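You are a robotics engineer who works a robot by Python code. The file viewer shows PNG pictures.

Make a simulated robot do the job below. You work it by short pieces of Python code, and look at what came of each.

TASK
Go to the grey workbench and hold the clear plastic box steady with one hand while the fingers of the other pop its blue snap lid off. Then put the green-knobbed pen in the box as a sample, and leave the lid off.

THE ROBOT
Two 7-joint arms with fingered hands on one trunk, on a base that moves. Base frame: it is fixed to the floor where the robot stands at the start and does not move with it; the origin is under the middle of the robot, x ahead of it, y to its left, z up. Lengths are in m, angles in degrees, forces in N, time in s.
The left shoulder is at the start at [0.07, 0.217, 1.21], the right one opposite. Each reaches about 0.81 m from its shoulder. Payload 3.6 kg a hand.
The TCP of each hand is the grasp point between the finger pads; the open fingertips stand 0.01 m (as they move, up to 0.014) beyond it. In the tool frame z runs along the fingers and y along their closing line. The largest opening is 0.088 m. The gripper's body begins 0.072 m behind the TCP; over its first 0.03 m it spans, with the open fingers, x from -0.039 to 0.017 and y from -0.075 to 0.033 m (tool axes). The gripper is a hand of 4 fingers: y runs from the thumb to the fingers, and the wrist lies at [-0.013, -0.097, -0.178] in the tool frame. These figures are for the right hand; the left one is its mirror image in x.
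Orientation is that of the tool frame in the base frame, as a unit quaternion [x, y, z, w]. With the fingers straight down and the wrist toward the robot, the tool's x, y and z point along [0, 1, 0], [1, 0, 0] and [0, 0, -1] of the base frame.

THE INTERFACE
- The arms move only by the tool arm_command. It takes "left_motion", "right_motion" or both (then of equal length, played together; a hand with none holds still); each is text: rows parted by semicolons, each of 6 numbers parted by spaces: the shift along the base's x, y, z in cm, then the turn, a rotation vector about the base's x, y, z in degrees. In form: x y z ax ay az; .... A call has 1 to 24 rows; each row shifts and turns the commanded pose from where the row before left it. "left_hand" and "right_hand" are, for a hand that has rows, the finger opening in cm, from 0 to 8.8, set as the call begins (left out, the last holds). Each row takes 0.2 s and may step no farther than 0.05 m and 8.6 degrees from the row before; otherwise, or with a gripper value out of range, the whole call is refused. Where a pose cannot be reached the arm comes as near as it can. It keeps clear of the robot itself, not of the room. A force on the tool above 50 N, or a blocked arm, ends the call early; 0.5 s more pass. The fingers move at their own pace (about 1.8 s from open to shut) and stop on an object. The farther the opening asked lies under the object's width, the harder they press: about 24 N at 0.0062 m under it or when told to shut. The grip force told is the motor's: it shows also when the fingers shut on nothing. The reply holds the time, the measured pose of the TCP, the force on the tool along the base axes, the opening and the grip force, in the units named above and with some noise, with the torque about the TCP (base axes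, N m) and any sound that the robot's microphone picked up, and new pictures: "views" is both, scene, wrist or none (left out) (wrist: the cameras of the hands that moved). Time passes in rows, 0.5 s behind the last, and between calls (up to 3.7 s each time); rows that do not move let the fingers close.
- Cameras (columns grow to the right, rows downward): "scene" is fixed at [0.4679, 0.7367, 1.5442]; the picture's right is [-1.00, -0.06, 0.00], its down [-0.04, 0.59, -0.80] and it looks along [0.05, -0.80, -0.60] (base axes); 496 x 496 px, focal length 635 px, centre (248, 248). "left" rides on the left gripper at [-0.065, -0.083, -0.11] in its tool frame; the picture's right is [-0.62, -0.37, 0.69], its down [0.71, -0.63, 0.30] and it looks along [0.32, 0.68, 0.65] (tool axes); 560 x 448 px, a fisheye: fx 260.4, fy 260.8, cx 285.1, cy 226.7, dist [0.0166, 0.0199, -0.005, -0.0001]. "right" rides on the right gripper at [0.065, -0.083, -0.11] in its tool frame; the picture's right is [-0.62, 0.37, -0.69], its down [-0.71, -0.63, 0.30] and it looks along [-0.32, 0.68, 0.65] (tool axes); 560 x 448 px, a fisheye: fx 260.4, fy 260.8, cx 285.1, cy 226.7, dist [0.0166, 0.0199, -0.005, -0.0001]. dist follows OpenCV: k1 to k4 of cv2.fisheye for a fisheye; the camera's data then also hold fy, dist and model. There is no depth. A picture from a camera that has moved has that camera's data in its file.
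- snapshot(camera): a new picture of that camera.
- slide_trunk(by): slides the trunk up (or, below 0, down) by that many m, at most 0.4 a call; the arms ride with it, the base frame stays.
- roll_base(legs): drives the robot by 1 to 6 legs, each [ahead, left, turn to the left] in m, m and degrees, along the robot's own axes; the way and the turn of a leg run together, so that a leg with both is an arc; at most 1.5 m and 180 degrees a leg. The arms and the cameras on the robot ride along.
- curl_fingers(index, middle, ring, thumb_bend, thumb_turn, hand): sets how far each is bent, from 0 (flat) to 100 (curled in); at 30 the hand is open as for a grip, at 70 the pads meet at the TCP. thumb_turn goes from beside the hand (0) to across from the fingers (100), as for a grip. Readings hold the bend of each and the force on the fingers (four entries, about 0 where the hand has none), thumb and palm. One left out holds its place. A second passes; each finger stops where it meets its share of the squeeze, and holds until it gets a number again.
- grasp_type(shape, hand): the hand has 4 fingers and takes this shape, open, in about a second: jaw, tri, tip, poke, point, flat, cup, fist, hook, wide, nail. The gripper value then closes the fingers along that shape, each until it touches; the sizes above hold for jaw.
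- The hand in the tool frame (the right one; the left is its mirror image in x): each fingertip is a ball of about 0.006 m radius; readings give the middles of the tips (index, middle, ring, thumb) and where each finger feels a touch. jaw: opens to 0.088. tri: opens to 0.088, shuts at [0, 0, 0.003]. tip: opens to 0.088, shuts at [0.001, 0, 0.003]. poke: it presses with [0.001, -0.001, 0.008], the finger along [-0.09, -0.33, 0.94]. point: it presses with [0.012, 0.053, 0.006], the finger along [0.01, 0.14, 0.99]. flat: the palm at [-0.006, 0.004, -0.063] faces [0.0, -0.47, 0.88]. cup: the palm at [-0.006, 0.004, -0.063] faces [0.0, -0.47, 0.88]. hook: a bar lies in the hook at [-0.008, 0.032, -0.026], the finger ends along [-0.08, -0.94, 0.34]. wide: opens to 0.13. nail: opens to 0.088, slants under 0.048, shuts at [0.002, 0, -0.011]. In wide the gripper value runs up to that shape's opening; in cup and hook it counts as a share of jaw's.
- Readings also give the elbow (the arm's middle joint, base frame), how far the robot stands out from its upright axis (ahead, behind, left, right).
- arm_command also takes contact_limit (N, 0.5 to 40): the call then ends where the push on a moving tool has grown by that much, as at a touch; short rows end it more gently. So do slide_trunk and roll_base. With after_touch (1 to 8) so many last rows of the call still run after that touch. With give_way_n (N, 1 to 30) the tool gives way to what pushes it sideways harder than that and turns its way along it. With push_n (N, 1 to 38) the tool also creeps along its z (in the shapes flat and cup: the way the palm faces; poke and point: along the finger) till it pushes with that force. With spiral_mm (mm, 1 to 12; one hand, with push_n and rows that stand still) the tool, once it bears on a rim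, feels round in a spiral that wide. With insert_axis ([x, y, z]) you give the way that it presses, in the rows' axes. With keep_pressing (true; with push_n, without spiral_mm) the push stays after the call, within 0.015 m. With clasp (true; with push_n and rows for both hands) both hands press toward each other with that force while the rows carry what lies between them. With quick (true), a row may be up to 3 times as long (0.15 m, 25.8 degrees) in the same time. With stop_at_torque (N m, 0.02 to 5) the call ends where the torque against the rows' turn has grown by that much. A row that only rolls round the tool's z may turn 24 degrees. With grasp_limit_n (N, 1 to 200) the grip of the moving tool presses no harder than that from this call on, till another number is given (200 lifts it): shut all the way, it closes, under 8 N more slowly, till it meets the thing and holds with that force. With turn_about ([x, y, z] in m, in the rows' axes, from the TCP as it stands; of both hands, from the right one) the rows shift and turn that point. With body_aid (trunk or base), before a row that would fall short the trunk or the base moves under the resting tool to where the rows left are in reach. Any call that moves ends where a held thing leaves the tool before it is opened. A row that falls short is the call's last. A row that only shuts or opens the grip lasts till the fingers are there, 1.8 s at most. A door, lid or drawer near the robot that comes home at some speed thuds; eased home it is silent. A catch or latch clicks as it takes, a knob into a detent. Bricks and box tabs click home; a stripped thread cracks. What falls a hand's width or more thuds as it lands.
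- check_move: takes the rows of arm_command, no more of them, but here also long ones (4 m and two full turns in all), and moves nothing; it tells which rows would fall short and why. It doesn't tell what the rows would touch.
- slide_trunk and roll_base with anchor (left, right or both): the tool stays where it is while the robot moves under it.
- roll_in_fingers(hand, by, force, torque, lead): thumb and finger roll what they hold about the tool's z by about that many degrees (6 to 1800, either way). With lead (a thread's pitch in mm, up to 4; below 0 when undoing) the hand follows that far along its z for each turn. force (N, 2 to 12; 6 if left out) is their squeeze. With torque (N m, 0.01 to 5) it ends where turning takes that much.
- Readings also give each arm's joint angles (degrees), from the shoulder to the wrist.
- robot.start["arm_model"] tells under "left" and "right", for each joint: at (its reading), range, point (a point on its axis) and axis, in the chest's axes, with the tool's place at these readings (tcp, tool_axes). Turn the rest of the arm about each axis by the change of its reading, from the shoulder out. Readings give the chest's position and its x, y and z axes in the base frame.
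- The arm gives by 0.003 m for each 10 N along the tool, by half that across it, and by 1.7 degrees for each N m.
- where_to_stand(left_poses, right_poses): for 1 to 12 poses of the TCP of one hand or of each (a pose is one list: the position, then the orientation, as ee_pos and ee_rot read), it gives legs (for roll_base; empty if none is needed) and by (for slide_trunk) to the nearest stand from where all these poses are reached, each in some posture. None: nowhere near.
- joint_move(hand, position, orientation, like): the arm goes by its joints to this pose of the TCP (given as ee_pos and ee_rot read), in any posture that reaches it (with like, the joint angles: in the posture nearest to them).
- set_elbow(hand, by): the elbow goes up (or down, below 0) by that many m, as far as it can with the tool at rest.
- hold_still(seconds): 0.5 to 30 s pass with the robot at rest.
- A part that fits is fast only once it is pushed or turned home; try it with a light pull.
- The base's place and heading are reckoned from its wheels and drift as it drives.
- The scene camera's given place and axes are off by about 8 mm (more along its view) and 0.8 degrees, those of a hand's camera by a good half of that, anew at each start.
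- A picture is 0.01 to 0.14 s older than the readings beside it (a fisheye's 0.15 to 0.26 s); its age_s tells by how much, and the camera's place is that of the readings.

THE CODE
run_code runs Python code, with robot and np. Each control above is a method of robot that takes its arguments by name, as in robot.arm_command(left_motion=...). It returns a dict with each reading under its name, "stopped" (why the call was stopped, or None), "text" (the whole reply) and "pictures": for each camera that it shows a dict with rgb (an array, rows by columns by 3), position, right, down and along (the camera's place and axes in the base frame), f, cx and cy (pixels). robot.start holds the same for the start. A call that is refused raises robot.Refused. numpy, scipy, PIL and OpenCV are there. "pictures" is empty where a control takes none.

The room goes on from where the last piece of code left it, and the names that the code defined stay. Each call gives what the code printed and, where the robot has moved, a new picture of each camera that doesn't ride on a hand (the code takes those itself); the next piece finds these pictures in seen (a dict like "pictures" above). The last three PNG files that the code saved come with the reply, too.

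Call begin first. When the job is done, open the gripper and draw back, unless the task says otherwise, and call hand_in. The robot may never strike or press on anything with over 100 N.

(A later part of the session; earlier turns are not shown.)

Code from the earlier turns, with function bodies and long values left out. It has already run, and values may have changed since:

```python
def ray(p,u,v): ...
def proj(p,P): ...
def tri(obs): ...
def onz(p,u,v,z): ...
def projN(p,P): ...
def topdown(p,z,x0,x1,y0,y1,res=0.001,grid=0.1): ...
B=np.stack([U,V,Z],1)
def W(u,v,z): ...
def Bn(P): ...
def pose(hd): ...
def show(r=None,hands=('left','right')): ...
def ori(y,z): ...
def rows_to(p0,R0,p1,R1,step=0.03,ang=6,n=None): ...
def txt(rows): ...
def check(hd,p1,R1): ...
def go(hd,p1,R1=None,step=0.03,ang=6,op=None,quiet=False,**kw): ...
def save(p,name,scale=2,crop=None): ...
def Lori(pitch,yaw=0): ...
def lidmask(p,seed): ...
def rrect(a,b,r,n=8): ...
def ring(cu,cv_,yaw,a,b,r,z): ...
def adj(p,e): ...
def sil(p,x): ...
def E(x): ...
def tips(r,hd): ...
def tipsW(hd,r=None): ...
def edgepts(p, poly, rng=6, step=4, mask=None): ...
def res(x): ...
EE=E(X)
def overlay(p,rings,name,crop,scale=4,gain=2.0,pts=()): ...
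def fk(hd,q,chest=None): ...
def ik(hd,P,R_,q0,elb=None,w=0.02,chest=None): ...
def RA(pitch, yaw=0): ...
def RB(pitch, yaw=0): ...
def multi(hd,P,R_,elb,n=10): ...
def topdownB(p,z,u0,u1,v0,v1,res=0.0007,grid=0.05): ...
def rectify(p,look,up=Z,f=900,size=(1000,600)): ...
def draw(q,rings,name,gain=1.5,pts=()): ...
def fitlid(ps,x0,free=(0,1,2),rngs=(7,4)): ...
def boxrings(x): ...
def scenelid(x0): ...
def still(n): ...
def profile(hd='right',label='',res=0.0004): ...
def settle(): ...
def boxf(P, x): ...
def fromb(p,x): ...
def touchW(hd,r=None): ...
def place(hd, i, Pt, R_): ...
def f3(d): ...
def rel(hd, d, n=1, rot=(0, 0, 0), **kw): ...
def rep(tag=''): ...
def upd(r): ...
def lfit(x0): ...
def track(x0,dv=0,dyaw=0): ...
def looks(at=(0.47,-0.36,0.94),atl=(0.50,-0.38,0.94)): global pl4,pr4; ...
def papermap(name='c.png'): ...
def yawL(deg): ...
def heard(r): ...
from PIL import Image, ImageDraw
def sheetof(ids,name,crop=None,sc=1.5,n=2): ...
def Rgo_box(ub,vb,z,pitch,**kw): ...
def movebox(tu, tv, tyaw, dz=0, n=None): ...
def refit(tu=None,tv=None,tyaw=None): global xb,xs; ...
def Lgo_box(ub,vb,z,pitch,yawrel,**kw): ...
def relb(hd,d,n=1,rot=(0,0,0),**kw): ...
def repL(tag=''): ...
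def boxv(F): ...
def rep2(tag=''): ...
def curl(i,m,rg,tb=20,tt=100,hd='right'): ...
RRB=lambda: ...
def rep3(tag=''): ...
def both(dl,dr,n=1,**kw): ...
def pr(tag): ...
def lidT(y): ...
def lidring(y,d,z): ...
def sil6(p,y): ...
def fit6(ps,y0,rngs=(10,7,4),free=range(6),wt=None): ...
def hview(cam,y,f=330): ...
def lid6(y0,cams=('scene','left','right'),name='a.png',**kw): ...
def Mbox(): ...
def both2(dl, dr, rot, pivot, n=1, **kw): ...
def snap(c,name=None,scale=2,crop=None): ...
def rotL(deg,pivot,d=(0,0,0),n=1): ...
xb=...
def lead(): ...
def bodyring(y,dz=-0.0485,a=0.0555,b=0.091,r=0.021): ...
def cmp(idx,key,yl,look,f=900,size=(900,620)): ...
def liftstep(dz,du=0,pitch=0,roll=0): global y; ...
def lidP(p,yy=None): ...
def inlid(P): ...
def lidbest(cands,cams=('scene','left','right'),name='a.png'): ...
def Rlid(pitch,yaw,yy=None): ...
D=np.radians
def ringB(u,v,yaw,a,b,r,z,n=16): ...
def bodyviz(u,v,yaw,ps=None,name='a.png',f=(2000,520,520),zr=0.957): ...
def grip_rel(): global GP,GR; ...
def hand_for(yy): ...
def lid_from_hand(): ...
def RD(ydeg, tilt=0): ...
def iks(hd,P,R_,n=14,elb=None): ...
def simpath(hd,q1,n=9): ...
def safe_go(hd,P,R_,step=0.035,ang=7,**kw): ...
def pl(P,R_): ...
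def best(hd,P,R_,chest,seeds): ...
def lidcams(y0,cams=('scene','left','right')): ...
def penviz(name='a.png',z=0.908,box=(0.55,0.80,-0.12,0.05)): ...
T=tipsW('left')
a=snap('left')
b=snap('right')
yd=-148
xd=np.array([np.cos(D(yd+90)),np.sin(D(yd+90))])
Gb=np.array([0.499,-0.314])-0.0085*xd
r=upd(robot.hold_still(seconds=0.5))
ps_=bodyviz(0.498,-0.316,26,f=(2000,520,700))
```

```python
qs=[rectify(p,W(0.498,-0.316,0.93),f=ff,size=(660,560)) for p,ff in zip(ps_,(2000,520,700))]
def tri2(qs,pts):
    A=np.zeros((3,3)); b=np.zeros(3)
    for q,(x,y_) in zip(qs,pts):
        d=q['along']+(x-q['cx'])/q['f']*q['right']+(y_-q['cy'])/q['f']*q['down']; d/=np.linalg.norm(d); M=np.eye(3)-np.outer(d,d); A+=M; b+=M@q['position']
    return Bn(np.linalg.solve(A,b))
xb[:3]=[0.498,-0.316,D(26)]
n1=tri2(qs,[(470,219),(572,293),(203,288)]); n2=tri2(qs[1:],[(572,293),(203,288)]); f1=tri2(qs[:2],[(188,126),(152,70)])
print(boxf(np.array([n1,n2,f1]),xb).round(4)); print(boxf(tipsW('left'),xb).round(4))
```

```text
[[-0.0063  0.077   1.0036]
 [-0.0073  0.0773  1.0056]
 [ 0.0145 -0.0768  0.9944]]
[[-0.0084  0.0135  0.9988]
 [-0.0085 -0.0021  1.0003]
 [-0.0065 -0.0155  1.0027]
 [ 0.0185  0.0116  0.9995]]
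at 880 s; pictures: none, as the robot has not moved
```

```python
r=relb('left',[-0.003,0,-0.03],n=4,rot=(0,0,-4)); print([l for l in r['text'].split('\n') if 'reach' in l])
r=relb('left',[0,0,-0.04],n=6,contact_limit=2); show(r,('left',)); print([l for l in r['text'].split('\n') if 'reach' in l]); print(boxf(tipsW('left'),xb).round(4))
r=upd(robot.hold_still(seconds=0.5))
ps_=bodyviz(0.498,-0.316,26,f=(2000,420,800))
```

```text
[]
t 882.8 stopped: None
  left uvz [ 0.493  -0.3076  0.9335] y [-0.88 -0.47  0.  ] z [-0. -0. -1.] F [ 0.  -1.7 -0.3] T [ 0.01 -0.06  0.  ] open 0.0106 grip 9.1
      elbow [ 0.4   -0.008  1.091] q [77.0, 0.2, -56.6, 34.0, 92.4, -96.8, -88.3] ff [7.3, 0.4, 1.3, 0.0, 9.1, 0.1] bend [66.0, 65.0, 67.0, 63.0, 100.0]
   left_touch [[-0.0052, 0.0076, 0.0031], [0.0092, 0.0077, 0.0022], [0.0229, 0.0058, 0.0005], [0.0003, -0.0128, 0.0033]]
[]
[[-0.0105  0.0151  0.9296]
 [-0.0124 -0.0008  0.9303]
 [-0.0105 -0.0141  0.9335]
 [ 0.0149  0.0109  0.9301]]
at 883 s; pictures: scene, a.png
```

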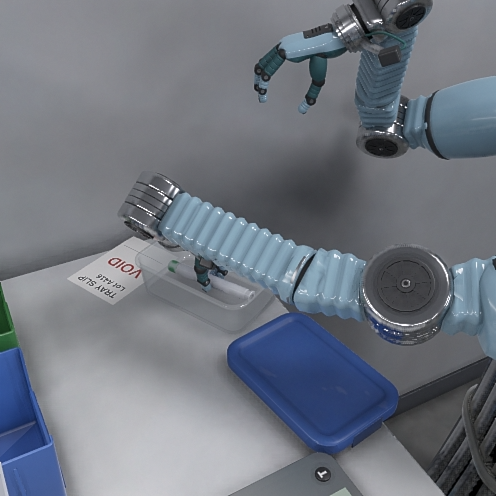

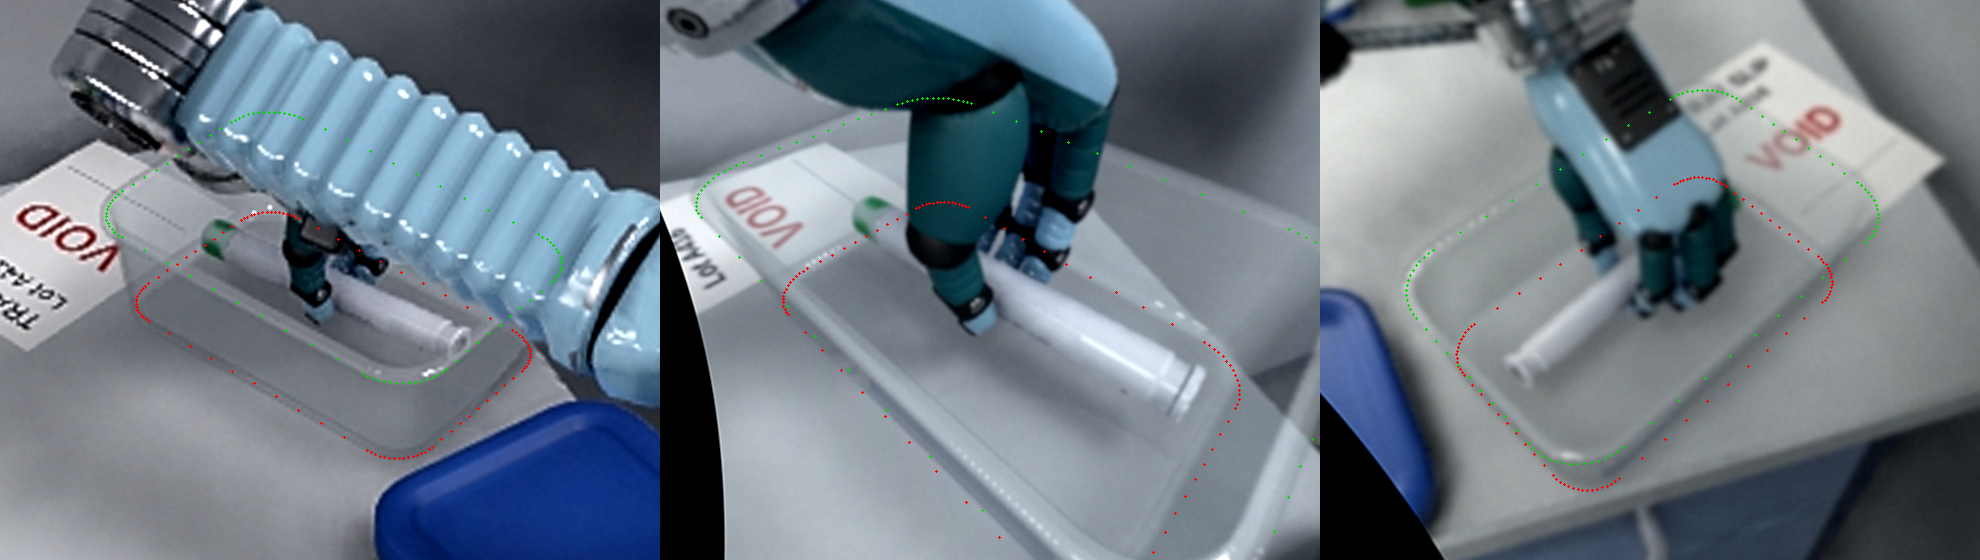

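```python
r=relb('left',[0,0,-0.014],n=3,contact_limit=2.5)
r=relb('left',[0,0,-0.009],n=6,contact_limit=2.0); show(r,('left',)); print(boxf(tipsW('left'),xb).round(4))
r=upd(robot.hold_still(seconds=0.6)); print(r['left_mean force'],r['left_finger forces'])
if r['left_mean force'][2]>2.5: r=relb('left',[0,0,0.001],n=1)
r=upd(robot.arm_command(left_motion=still(5),left_hand=2.7)); show(r,('left',))
r=relb('left',[0,0,0.03],n=5,contact_limit=3); r=relb('left',[0,0,0.07],n=5); show(r,('left',))
r=upd(robot.hold_still(seconds=0.5))
ps_=bodyviz(0.498,-0.316,26,f=(2000,520,800))
```

```text
STOP: stopped in row 5 (left hand): the force on the tool changed by as much as was asked; the commanded pose now lies on the row's line, as far along as the tool got
t 886.0 stopped: stopped in row 5 (left hand): the force on the tool changed by as much as was asked; the commanded pose now lies on the row's line, as far along as the tool got
  left uvz [ 0.4932 -0.3076  0.9152] y [-0.88 -0.47  0.  ] z [-0. -0. -1.] F [ 0.1 -0.4 -0.4] T [ 0.   -0.01 -0.03] open 0.0106 grip 8.7
      elbow [ 0.395 -0.012  1.087] q [75.8, -0.1, -58.8, 32.4, 93.4, -94.7, -90.3] ff [7.4, 0.4, 1.5, 0.0, 9.5, 0.1] bend [66.0, 65.0, 67.0, 63.0, 100.0]
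   left_touch [[-0.0053, 0.0071, 0.0034], [0.0083, 0.0076, 0.0015], [0.0231, 0.0064, 0.0007], [-0.0005, -0.0118, 0.0032]]
[[-0.0104  0.015   0.9113]
 [-0.0123 -0.0009  0.912 ]
 [-0.0104 -0.0141  0.9152]
 [ 0.0151  0.0109  0.9119]]
[-0.16, 0.27, 0.17] [7.3, 0.4, 1.5, 0.0, 9.9, 0.0]
t 888.5 stopped: None
  left uvz [ 0.4932 -0.3076  0.9151] y [-0.88 -0.47  0.  ] z [-0. -0. -1.] F [ 0.2 -0.3  0. ] T [-0.04  0.05  0.01] open 0.0268 grip 0.1
      elbow [ 0.395 -0.012  1.087] q [75.8, -0.2, -58.8, 32.3, 93.4, -94.7, -90.3] ff [0.1, 0.1, 0.1, 0.0, 0.0, 0.0] bend [57.0, 58.0, 58.0, 57.0, 100.0]
t 891.7 stopped: None
  left uvz [ 0.4934 -0.3088  1.015 ] y [-0.88 -0.47  0.  ] z [-0. -0. -1.] F [ 1.1 -0.8 -0.2] T [-0.01  0.02  0.02] open 0.0268 grip 0.1
      elbow [ 0.4   -0.016  1.135] q [84.7, -1.0, -54.3, 32.2, 94.3, -102.5, -84.2] ff [0.1, 0.1, 0.1, 0.0, 0.1, 0.1] bend [57.0, 58.0, 58.0, 57.0, 100.0]
at 892 s; pictures: scene, a.png
```

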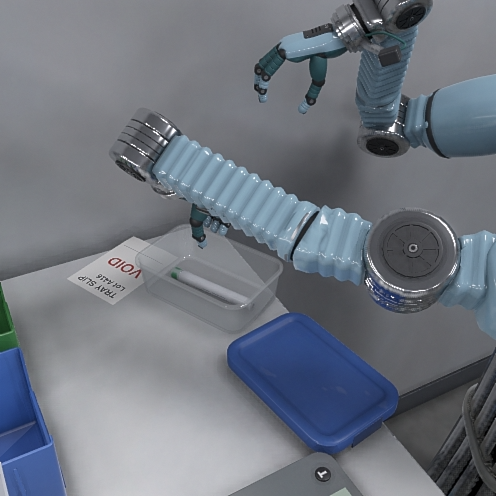

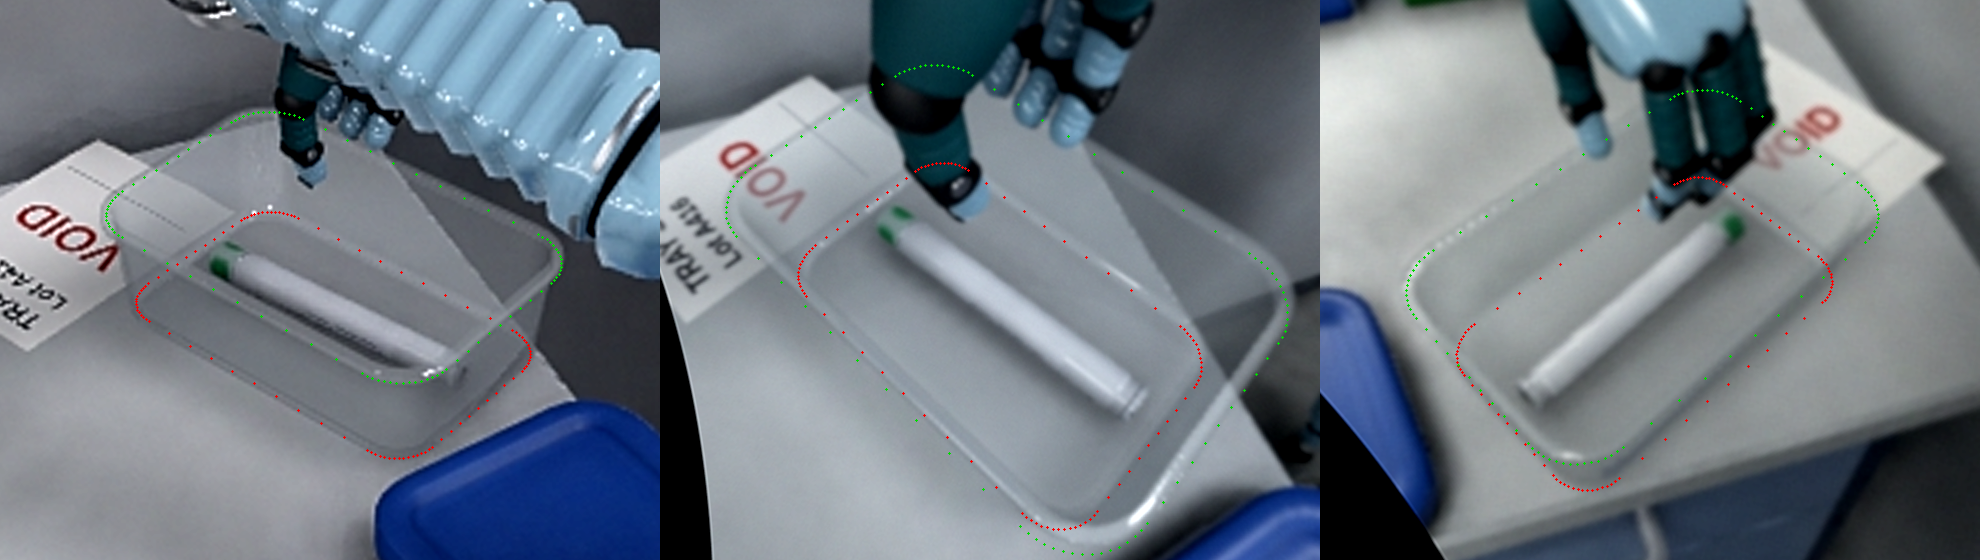

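```python
r=upd(robot.set_elbow(hand='right',by=-0.05)); print(Bn(np.array(r['right_elbow'])))
r=safe_go('left',W(0.452,-0.096,0.99),RD(-80),step=0.03,ang=6,op=6.0,grasp_limit_n=200)
r=upd(robot.hold_still(seconds=0.6)); print(tipsW('left').round(4))
y0=np.array([0.461,-0.093,0.9065,D(10),0,0]); lidcams(y0)
pl4=adj(snap('left'),EE['L']); pr4=adj(snap('right'),EE['R'])
Image.fromarray(np.hstack([topdownB(pl4,0.917,0.36,0.66,-0.30,0.08,0.0004,grid=0.02),topdownB(pr4,0.903,0.36,0.66,-0.36,0.0,0.0004,grid=0.02)])).save('a.png')
```

```text
[ 0.0906 -0.4354  1.042 ]
every row is in reach
left fingertips at the last pose, as now bent (base frame): [[0.445, 0.136, 0.986], [0.456, 0.147, 0.987], [0.467, 0.155, 0.99], [0.422, 0.169, 0.988]]
t 896.2 stopped: None
  left uvz [ 0.4527 -0.0957  0.9914] y [ 0.17 -0.99 -0.  ] z [ 0.  0. -1.] F [-0.4  0.6  0.3] T [-0.03  0.01  0.04] open 0.0603 grip 0.0
      elbow [0.398 0.311 1.077] q [49.2, 67.0, -40.9, 129.3, 81.2, -70.7, 6.1] ff [0.0, 0.0, 0.0, 0.0, 0.0, 0.0] bend [43.0, 43.0, 43.0, 43.0, 99.0]
[[ 0.4539 -0.1307  0.9878]
 [ 0.4692 -0.1296  0.988 ]
 [ 0.4824 -0.1271  0.9911]
 [ 0.4461 -0.0587  0.9892]]
lid [ 0.4601 -0.091   0.9065] [10.6  0.   0. ] [73] 1.24
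scene [ 0.4601 -0.091   0.9065] 10.6
lid [ 0.4613 -0.0932  0.9065] [9.9 0.  0. ] [129] 0.47
left [ 0.4613 -0.0932  0.9065] 9.9
lid [ 0.4629 -0.0906  0.9065] [11.8  0.   0. ] [17] 0.21
right [ 0.4629 -0.0906  0.9065] 11.8
at 897 s; pictures: scene, a.png
```

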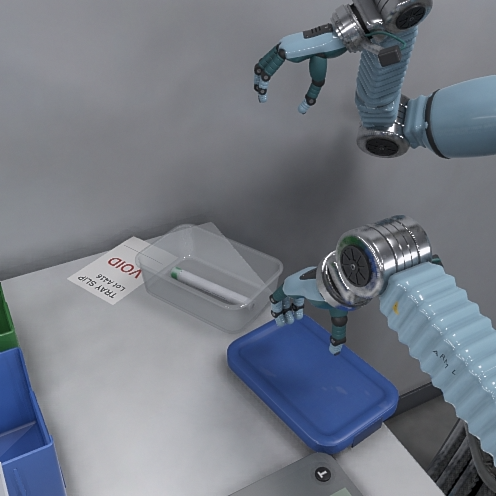

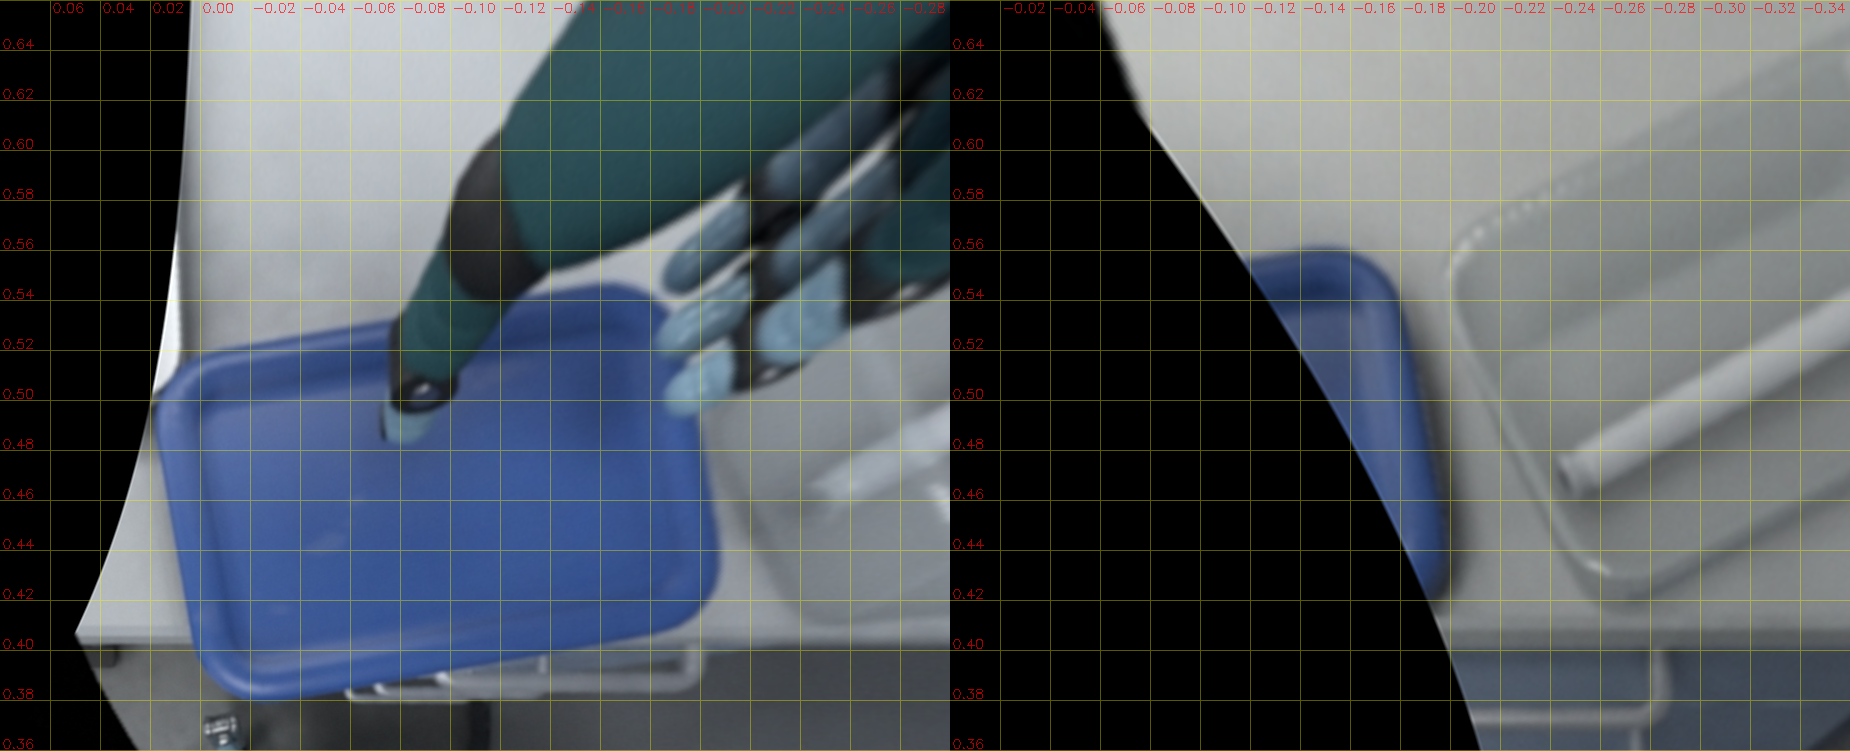

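```python
r=go('left',W(0.452,-0.096,0.942),RD(-80),step=0.015,quiet=True)
r=rel('left',[0,0,-0.016],n=6,contact_limit=2.0); show(r,('left',)); print(tipsW('left').round(4))
r=upd(robot.arm_command(left_motion=still(4),push_n=2.5)); show(r,('left',)); print(tipsW('left').round(4))
def rowsB(lst): return txt([np.r_[B@np.array([a,b,0])*100,0,0,c] for a,b,c in lst])
rows=[(0.0047/3,-0.0113/3,-2/3)]*3+[(0.019/4,0.002/4,-2)]*4
r=upd(robot.arm_command(left_motion=rowsB(rows),push_n=2.5)); show(r,('left',)); print(tipsW('left').round(4))
r=upd(robot.hold_still(seconds=0.5))
y=np.array([0.485,-0.103,0.9065,D(0),0,0]); lidcams(y,('left',))
pl4=adj(snap('left'),EE['L']); pr4=adj(snap('right'),EE['R'])
Image.fromarray(np.hstack([topdownB(pl4,0.917,0.36,0.66,-0.30,0.08,0.0004,grid=0.02),topdownB(pr4,0.903,0.36,0.66,-0.36,0.0,0.0004,grid=0.02)])).save('a.png')
```

```text
STOP: stopped in row 5 (left hand): the force on the tool changed by as much as was asked; the commanded pose now lies on the row's line, as far along as the tool got
t 900.2 stopped: stopped in row 5 (left hand): the force on the tool changed by as much as was asked; the commanded pose now lies on the row's line, as far along as the tool got
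  left uvz [ 0.4517 -0.097   0.9315] y [ 0.18 -0.98  0.  ] z [-0. -0. -1.] F [ 0.6 -0.  -0.2] T [-0.02  0.01  0.  ] open 0.0603 grip 0.0
      elbow [0.391 0.319 1.063] q [41.9, 68.0, -44.7, 129.4, 73.8, -62.8, 5.5] ff [0.1, 0.0, 0.1, 0.0, 0.1, 0.0] bend [43.0, 43.0, 43.0, 43.0, 99.0]
[[ 0.4532 -0.1322  0.9279]
 [ 0.4669 -0.1311  0.9294]
 [ 0.4816 -0.1283  0.9311]
 [ 0.4447 -0.0602  0.9292]]
t 901.5 stopped: None
  left uvz [ 0.4512 -0.0959  0.9328] y [ 0.18 -0.98  0.  ] z [-0. -0. -1.] F [ 0.8 -0.5  2.9] T [-0.11 -0.04 -0.01] open 0.059 grip 0.1
      elbow [0.389 0.315 1.062] q [41.7, 68.2, -44.7, 129.5, 73.7, -62.5, 5.5] ff [0.0, 2.9, 0.0, 0.0, 0.0, 0.0] bend [43.0, 43.0, 43.0, 43.0, 99.0]
   left_touch [None, [0.0078, 0.0364, 0.0098], None, None]
[[ 0.4533 -0.1322  0.9298]
 [ 0.4677 -0.1297  0.9306]
 [ 0.4811 -0.1272  0.9325]
 [ 0.4443 -0.0591  0.9304]]
t 903.4 stopped: None
  left uvz [ 0.4752 -0.1068  0.9335] y [ 0.01 -1.    0.  ] z [-0. -0. -1.] F [-0.1 -0.2  2.6] T [-0.08  0.   -0.04] open 0.0616 grip 0.1
      elbow [0.397 0.297 1.052] q [44.4, 63.1, -44.7, 120.2, 81.9, -65.4, -11.3] ff [0.0, 2.1, 0.0, 0.0, 0.1, 0.0] bend [43.0, 41.0, 43.0, 43.0, 99.0]
   left_touch [None, [0.0066, 0.0375, 0.0097], None, None]
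[[ 0.4703 -0.1429  0.9297]
 [ 0.4851 -0.144   0.9308]
 [ 0.4995 -0.1427  0.9332]
 [ 0.4744 -0.0694  0.9311]]
lid [ 0.4832 -0.1047  0.9065] [3.7 0.  0. ] [32] 0.89
left [ 0.4832 -0.1047  0.9065] 3.7
at 904 s; pictures: scene, a.png
```

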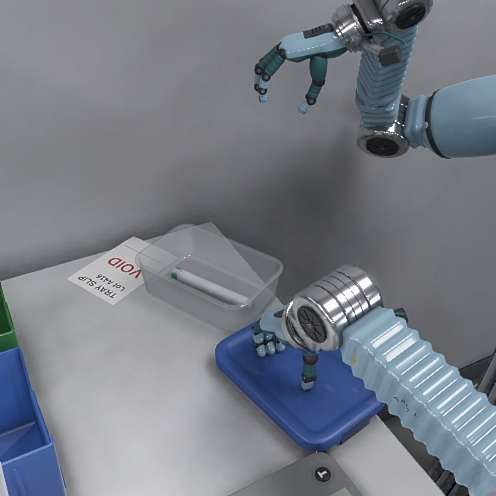

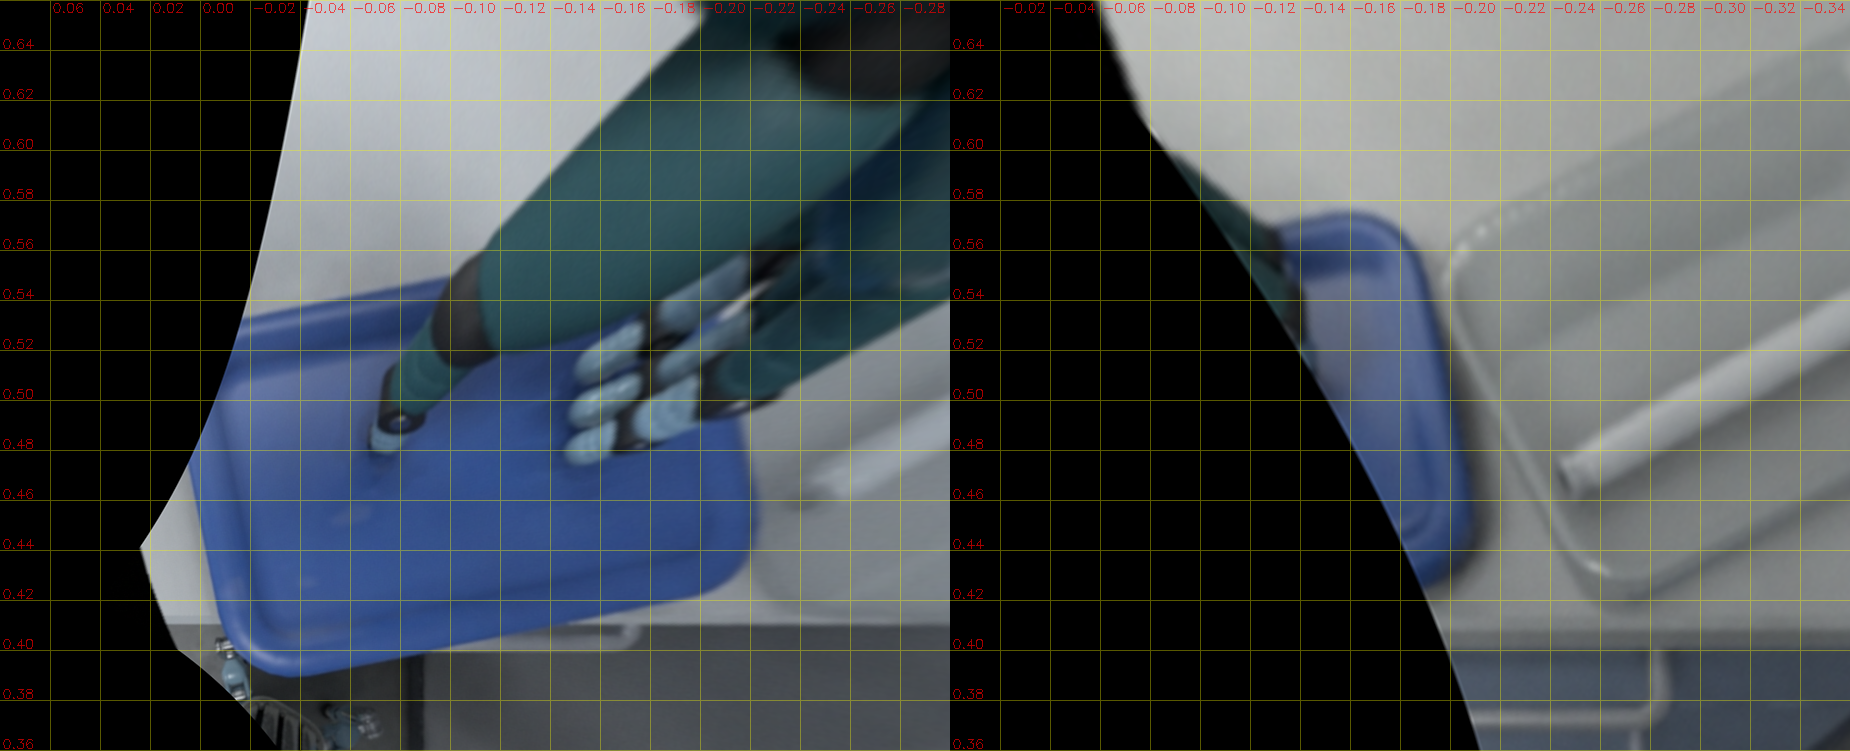

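```python
for k in range(3):
    r=rel('left',[0,0,0],n=3,rot=(-1.2,0,0),push_n=3.5); ff=r['left_finger forces']; print(ff,r['left_wrist_force'])
    if ff[4]>1.0: break
y=np.array([0.474,-0.108,0.9065,D(12),0,0]); lidcams(y)
ps=adj(snap('scene'),EE['S']); Image.fromarray(topdownB(ps,0.917,0.36,0.66,-0.30,0.08,0.0004,grid=0.02)).save('a.png')
```

```text
[0.0, 0.1, 0.0, 0.0, 4.3, 0.1] [1.6, 0.5, 4.5]
lid [ 0.4725 -0.0999  0.9065] [11.4  0.   0. ] [64] 1.24
scene [ 0.4725 -0.0999  0.9065] 11.4
lid [ 0.4741 -0.1054  0.9065] [10.5  0.   0. ] [84] 0.73
left [ 0.4741 -0.1054  0.9065] 10.5
lid [ 0.4717 -0.1018  0.9065] [15.9  0.   0. ] [18] 0.5
right [ 0.4717 -0.1018  0.9065] 15.9
at 905 s; pictures: scene, a.png
```

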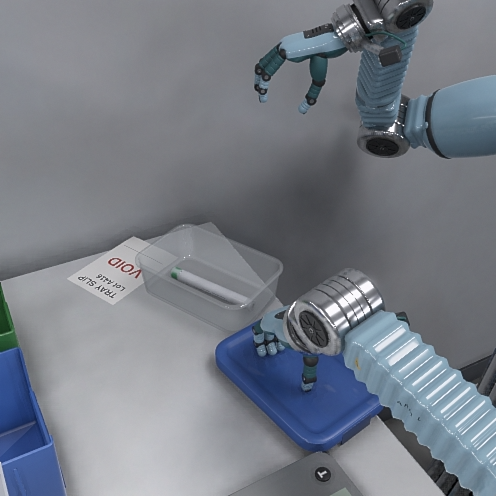

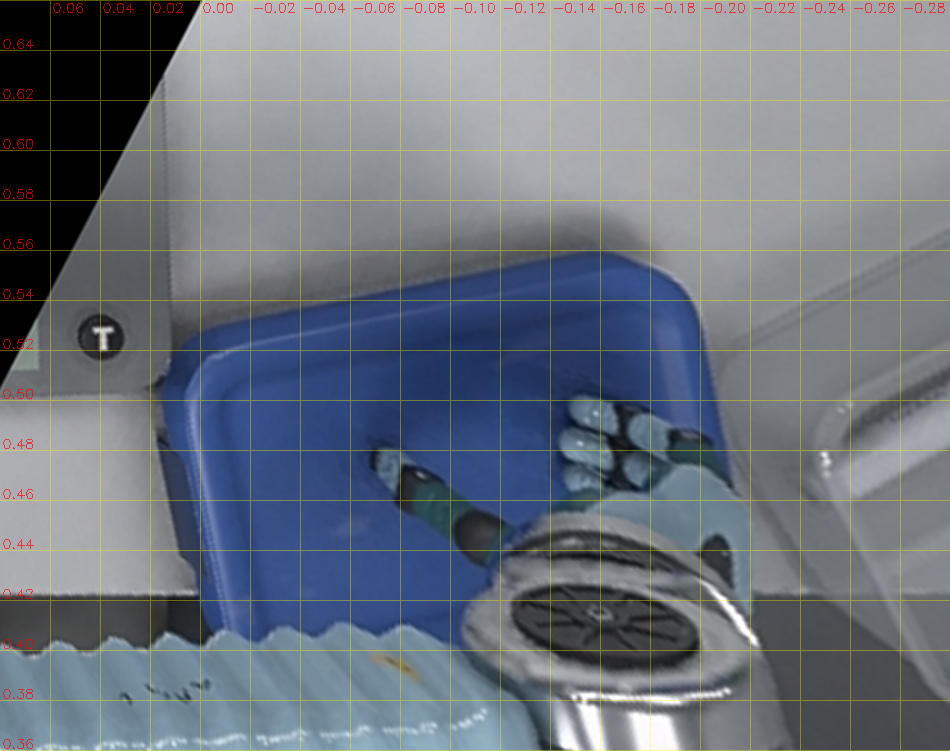

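```python
r=rel('left',[0,0,0],n=2,rot=(0.5,0,0),push_n=3.5); print(r['left_finger forces'],r['left_wrist_force'],tipsW('left')[[1,3]].round(4))
r=rel('left',[0,-0.006,0],n=3,push_n=3.5); print(r['left_finger forces'],r['left_wrist_force'],tipsW('left')[[1,3]].round(4))
lidcams(y,('left',))
r=rel('left',[0.02,0,0],n=5,rot=(0,0,-6),push_n=3.5); print(r['left_finger forces'],r['left_wrist_force'],tipsW('left')[[1,3]].round(4))
r=upd(robot.hold_still(seconds=0.5))
y=np.array([0.49,-0.109,0.9065,D(7),0,0]); lidcams(y)
ps=adj(snap('scene'),EE['S']); pr4=adj(snap('right'),EE['R'])
Image.fromarray(np.hstack([topdownB(ps,0.917,0.36,0.66,-0.30,0.08,0.0004,grid=0.02),topdownB(pr4,0.903,0.36,0.66,-0.36,0.0,0.0004,grid=0.02)])).save('a.png')
```

```text
[0.0, 2.7, 0.0, 0.0, 1.4, 0.0] [1.0, 0.6, 3.8] [[ 0.4834 -0.1416  0.9301]
 [ 0.4746 -0.0678  0.9296]]
[0.1, 0.1, 0.0, 0.0, 3.2, 0.0] [0.9, -0.3, 2.3] [[ 0.4846 -0.144   0.9304]
 [ 0.4755 -0.0805  0.9294]]
lid [ 0.4712 -0.1113  0.9065] [11.7  0.   0. ] [154] 0.41
left [ 0.4712 -0.1113  0.9065] 11.7
[0.0, 3.5, 0.1, 0.0, 0.4, 0.0] [-0.9, -0.5, 3.8] [[ 0.5008 -0.15    0.9293]
 [ 0.4988 -0.076   0.9299]]
lid [ 0.4811 -0.1069  0.9065] [12.3  0.   0. ] [63] 1.23
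scene [ 0.4811 -0.1069  0.9065] 12.3
lid [ 0.4802 -0.1084  0.9065] [11.9  0.   0. ] [150] 0.46
left [ 0.4802 -0.1084  0.9065] 11.9
lid [ 0.4833 -0.1088  0.9065] [14.6  0.   0. ] [26] 0.98
right [ 0.4833 -0.1088  0.9065] 14.6
at 909 s; pictures: scene, a.png
```

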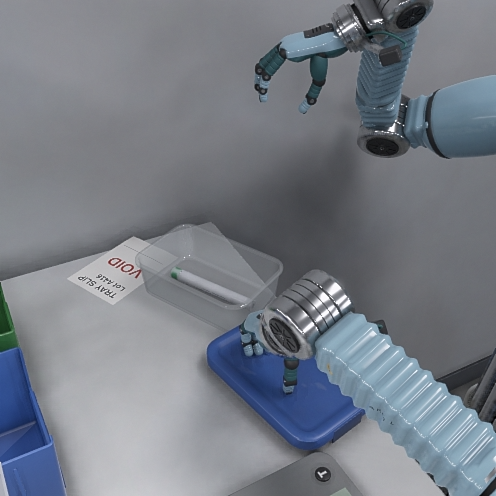

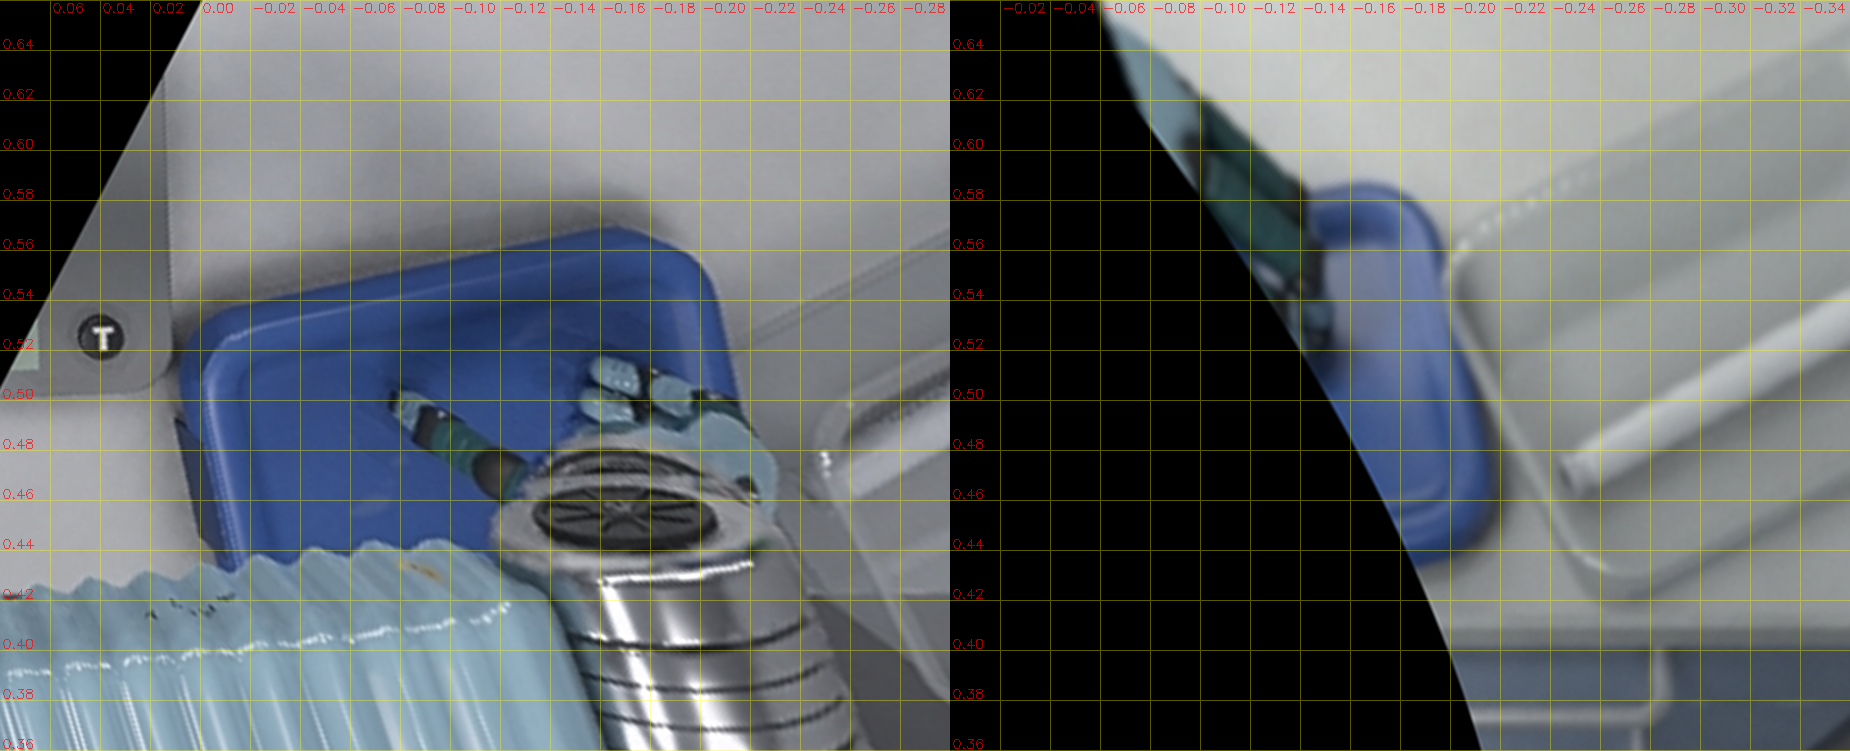

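```python
r=rel('left',[0,0,0.025],n=3)
R_=RD(-103)
r=safe_go('left',W(0.375,-0.104,0.956),R_,step=0.025,ang=5,op=8.6)
r=upd(robot.hold_still(seconds=0.8)); T=tipsW('left'); print(T.round(4))
y=np.array([0.4802,-0.1084,0.9065,D(12),0,0]); print(inlid(T))
if inlid(T)[:,0].max()<-0.079:
    r=rel('left',[0,0,0.9155-T[3,2]],n=6,contact_limit=3); show(r,('left',)); print(inlid(tipsW('left')))
lidcams(y,('left',))
```

```text
every row is in reach
left fingertips at the last pose, as now bent (base frame): [[0.381, 0.073, 0.952], [0.394, 0.077, 0.952], [0.408, 0.081, 0.955], [0.363, 0.143, 0.953]]
t 912.6 stopped: None
  left uvz [ 0.3754 -0.1013  0.9551] y [-0.22 -0.97  0.01] z [-0.   -0.01 -1.  ] F [ 0.  -0.5  0.5] T [-0.01  0.01 -0.01] open 0.0814 grip 0.0
      elbow [0.398 0.304 1.059] q [43.2, 64.8, -43.1, 135.4, 85.6, -68.0, -10.5] ff [0.0, 0.0, 0.0, 0.0, 0.0, 0.0] bend [32.0, 31.0, 31.0, 34.0, 98.0]
[[ 0.3614 -0.1461  0.9525]
 [ 0.3744 -0.1511  0.9525]
 [ 0.3872 -0.1544  0.9556]
 [ 0.3869 -0.0536  0.954 ]]
[[-0.124  -0.0122  0.046 ]
 [-0.1124 -0.0198  0.046 ]
 [-0.1005 -0.0257  0.0491]
 [-0.0799  0.073   0.0475]]
t 915.4 stopped: None
  left uvz [ 0.376  -0.1028  0.9158] y [-0.22 -0.97  0.01] z [-0.   -0.01 -1.  ] F [-0.3  0.5  0.3] T [ 0.01 -0.04  0.  ] open 0.0814 grip 0.1
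      elbow [0.386 0.311 1.048] q [38.3, 65.3, -46.2, 134.7, 80.6, -63.2, -12.8] ff [0.1, 0.1, 0.0, 0.0, 0.1, 0.0] bend [32.0, 31.0, 31.0, 34.0, 98.0]
[[-0.1241 -0.0137  0.0065]
 [-0.1124 -0.0213  0.0065]
 [-0.1006 -0.0272  0.0096]
 [-0.0799  0.0715  0.008 ]]
lid [ 0.4824 -0.1098  0.9065] [12.3  0.   0. ] [59] 0.37
left [ 0.4824 -0.1098  0.9065] 12.3
at 915 s; pictures: scene
```

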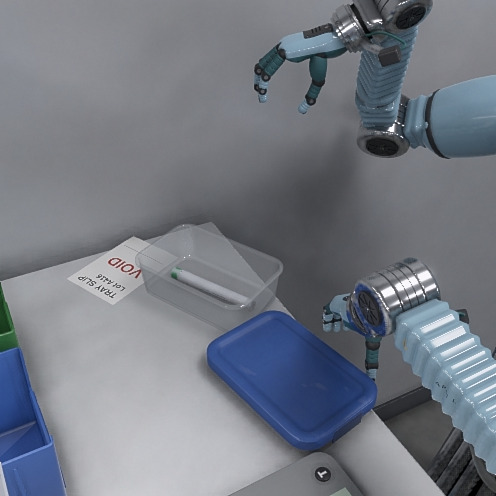

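```python
r=rel('left',[0.002,-0.007,0.001],n=2)
r=rel('left',[0.036,0.003,0],n=9,contact_limit=3); show(r,('left',)); print(tipsW('left').round(4))
r=upd(robot.hold_still(seconds=0.5))
y=np.array([0.497,-0.106,0.9065,D(1),0,0]); lidcams(y,('scene','left'))
ps=adj(snap('scene'),EE['S']); pr4=adj(snap('right'),EE['R'])
Image.fromarray(np.hstack([topdownB(ps,0.917,0.36,0.66,-0.30,0.08,0.0004,grid=0.02),topdownB(pr4,0.903,0.36,0.66,-0.36,0.0,0.0004,grid=0.02)])).save('a.png')
```

```text
t 918.3 stopped: None
  left uvz [ 0.4144 -0.1073  0.9181] y [-0.22 -0.97  0.01] z [-0.   -0.01 -1.  ] F [ 0.2 -0.3  0. ] T [ 0.03 -0.01  0.02] open 0.0814 grip 0.1
      elbow [0.394 0.3   1.043] q [40.1, 63.2, -45.1, 127.0, 84.5, -65.1, -19.3] ff [0.0, 0.0, 0.1, 0.0, 0.0, 0.1] bend [32.0, 31.0, 31.0, 34.0, 97.0]
[[ 0.4001 -0.1521  0.9154]
 [ 0.4131 -0.1571  0.9154]
 [ 0.4259 -0.1604  0.9185]
 [ 0.4257 -0.0601  0.9161]]
lid [ 0.5071 -0.1068  0.9065] [3.5 0.  0. ] [91] 0.46
scene [ 0.5071 -0.1068  0.9065] 3.5
lid [ 0.5078 -0.1088  0.9065] [4.1 0.  0. ] [40] 0.37
left [ 0.5078 -0.1088  0.9065] 4.1
at 919 s; pictures: scene, a.png
```

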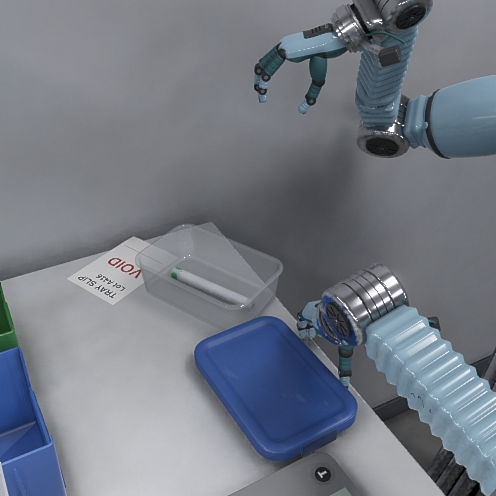

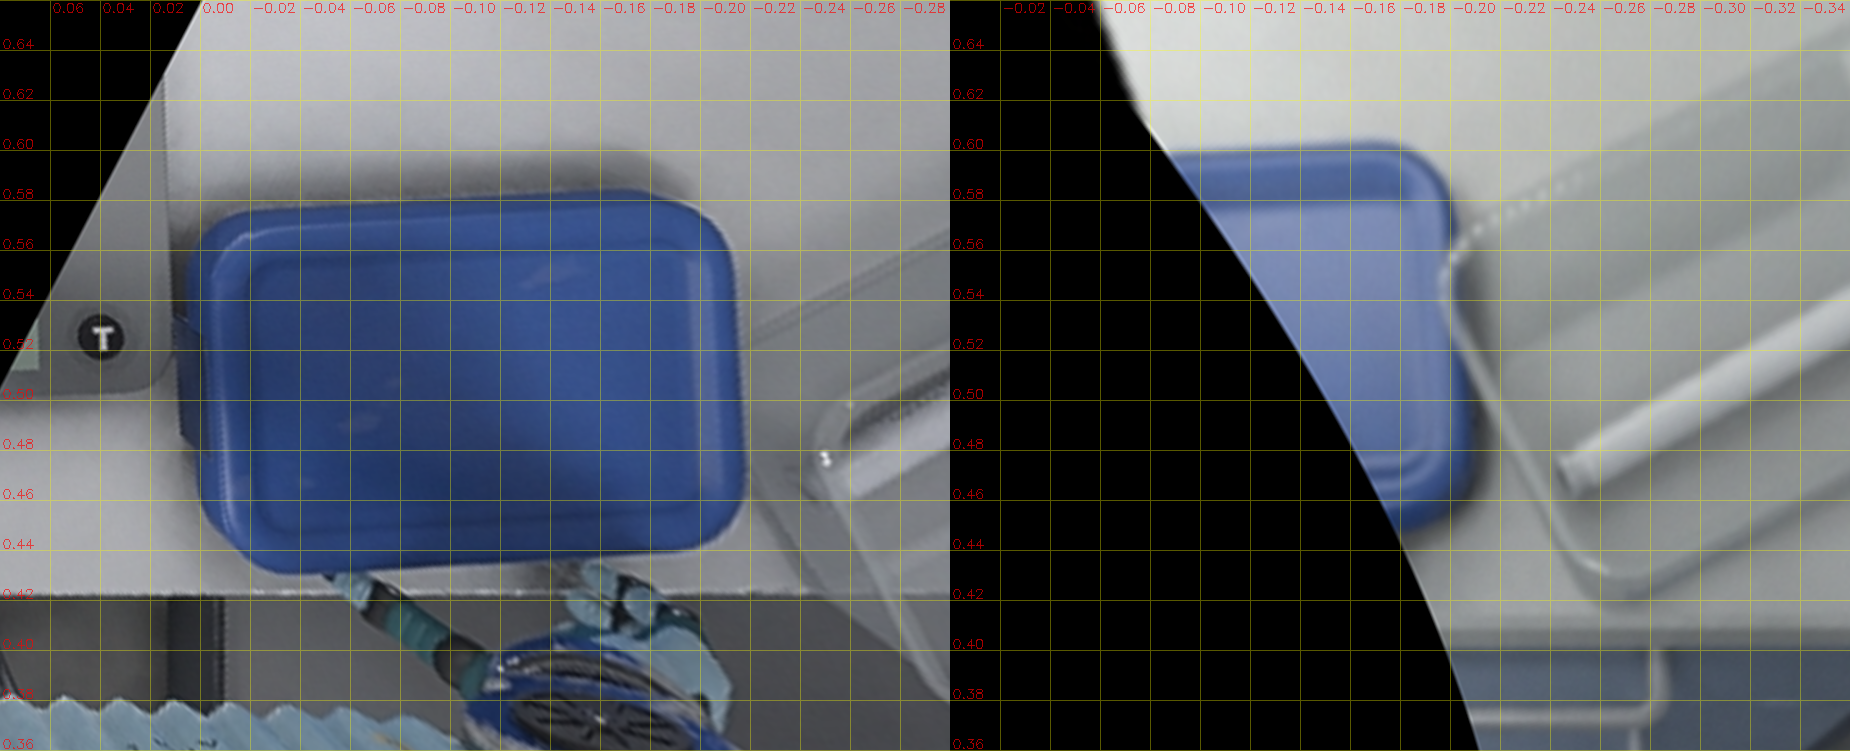

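```python
r=rel('left',[0.07,0.0,0],n=12,contact_limit=3); show(r,('left',))
y=np.array([0.577,-0.108,0.9065,D(1),0,0]); lidcams(y,('scene','left'))
if not r['stopped']:
    r=rel('left',[0.09,-0.008,0],n=12,contact_limit=3); show(r,('left',))
    r=rel('left',[-0.015,0,0.003],n=2); r=rel('left',[-0.02,0,0.09],n=4)
r=upd(robot.hold_still(seconds=0.5))
y=np.array([0.667,-0.114,0.9065,D(1),0,0]); lidcams(y,('scene','left'))
ps=adj(snap('scene'),EE['S']); pl4=adj(snap('left'),EE['L'])
Image.fromarray(np.hstack([topdownB(ps,0.9005,0.36,0.80,-0.54,0.06,0.0007),topdownB(pl4,0.9005,0.36,0.80,-0.54,0.06,0.0007)])).save('a.png')
```

```text
t 922.0 stopped: None
  left uvz [ 0.4827 -0.1078  0.9174] y [-0.22 -0.97  0.01] z [-0.   -0.01 -1.  ] F [-0.5 -1.2  0.7] T [-0.01 -0.01  0.  ] open 0.0814 grip 0.1
      elbow [0.403 0.282 1.038] q [43.4, 59.1, -43.9, 112.9, 89.3, -69.0, -30.6] ff [0.0, 0.1, 0.1, 0.1, 0.0, 0.0] bend [32.0, 31.0, 31.0, 34.0, 97.0]
lid [ 0.5733 -0.1092  0.9065] [0. 0. 0.] [90] 0.46
scene [ 0.5733 -0.1092  0.9065] 0.0
lid [ 0.5737 -0.1096  0.9065] [0.9 0.  0. ] [45] 0.61
left [ 0.5737 -0.1096  0.9065] 0.9
t 926.0 stopped: None
  left uvz [ 0.5735 -0.1154  0.9172] y [-0.22 -0.97  0.01] z [-0.   -0.01 -1.  ] F [-0.6  0.4  0.3] T [-0.    0.01 -0.01] open 0.0814 grip 0.0
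      elbow [0.422 0.239 1.037] q [51.7, 49.7, -45.2, 89.8, 91.5, -75.1, -44.2] ff [0.1, 0.0, 0.0, 0.0, 0.3, 0.1] bend [32.0, 31.0, 31.0, 34.0, 97.0]
lid [ 0.6635 -0.116   0.9065] [0.2 0.  0. ] [94] 0.48
scene [ 0.6635 -0.116   0.9065] 0.2
lid [ 0.6631 -0.1173  0.9065] [0.2 0.  0. ] [97] 0.76
left [ 0.6631 -0.1173  0.9065] 0.2
at 928 s; pictures: scene, a.png
```

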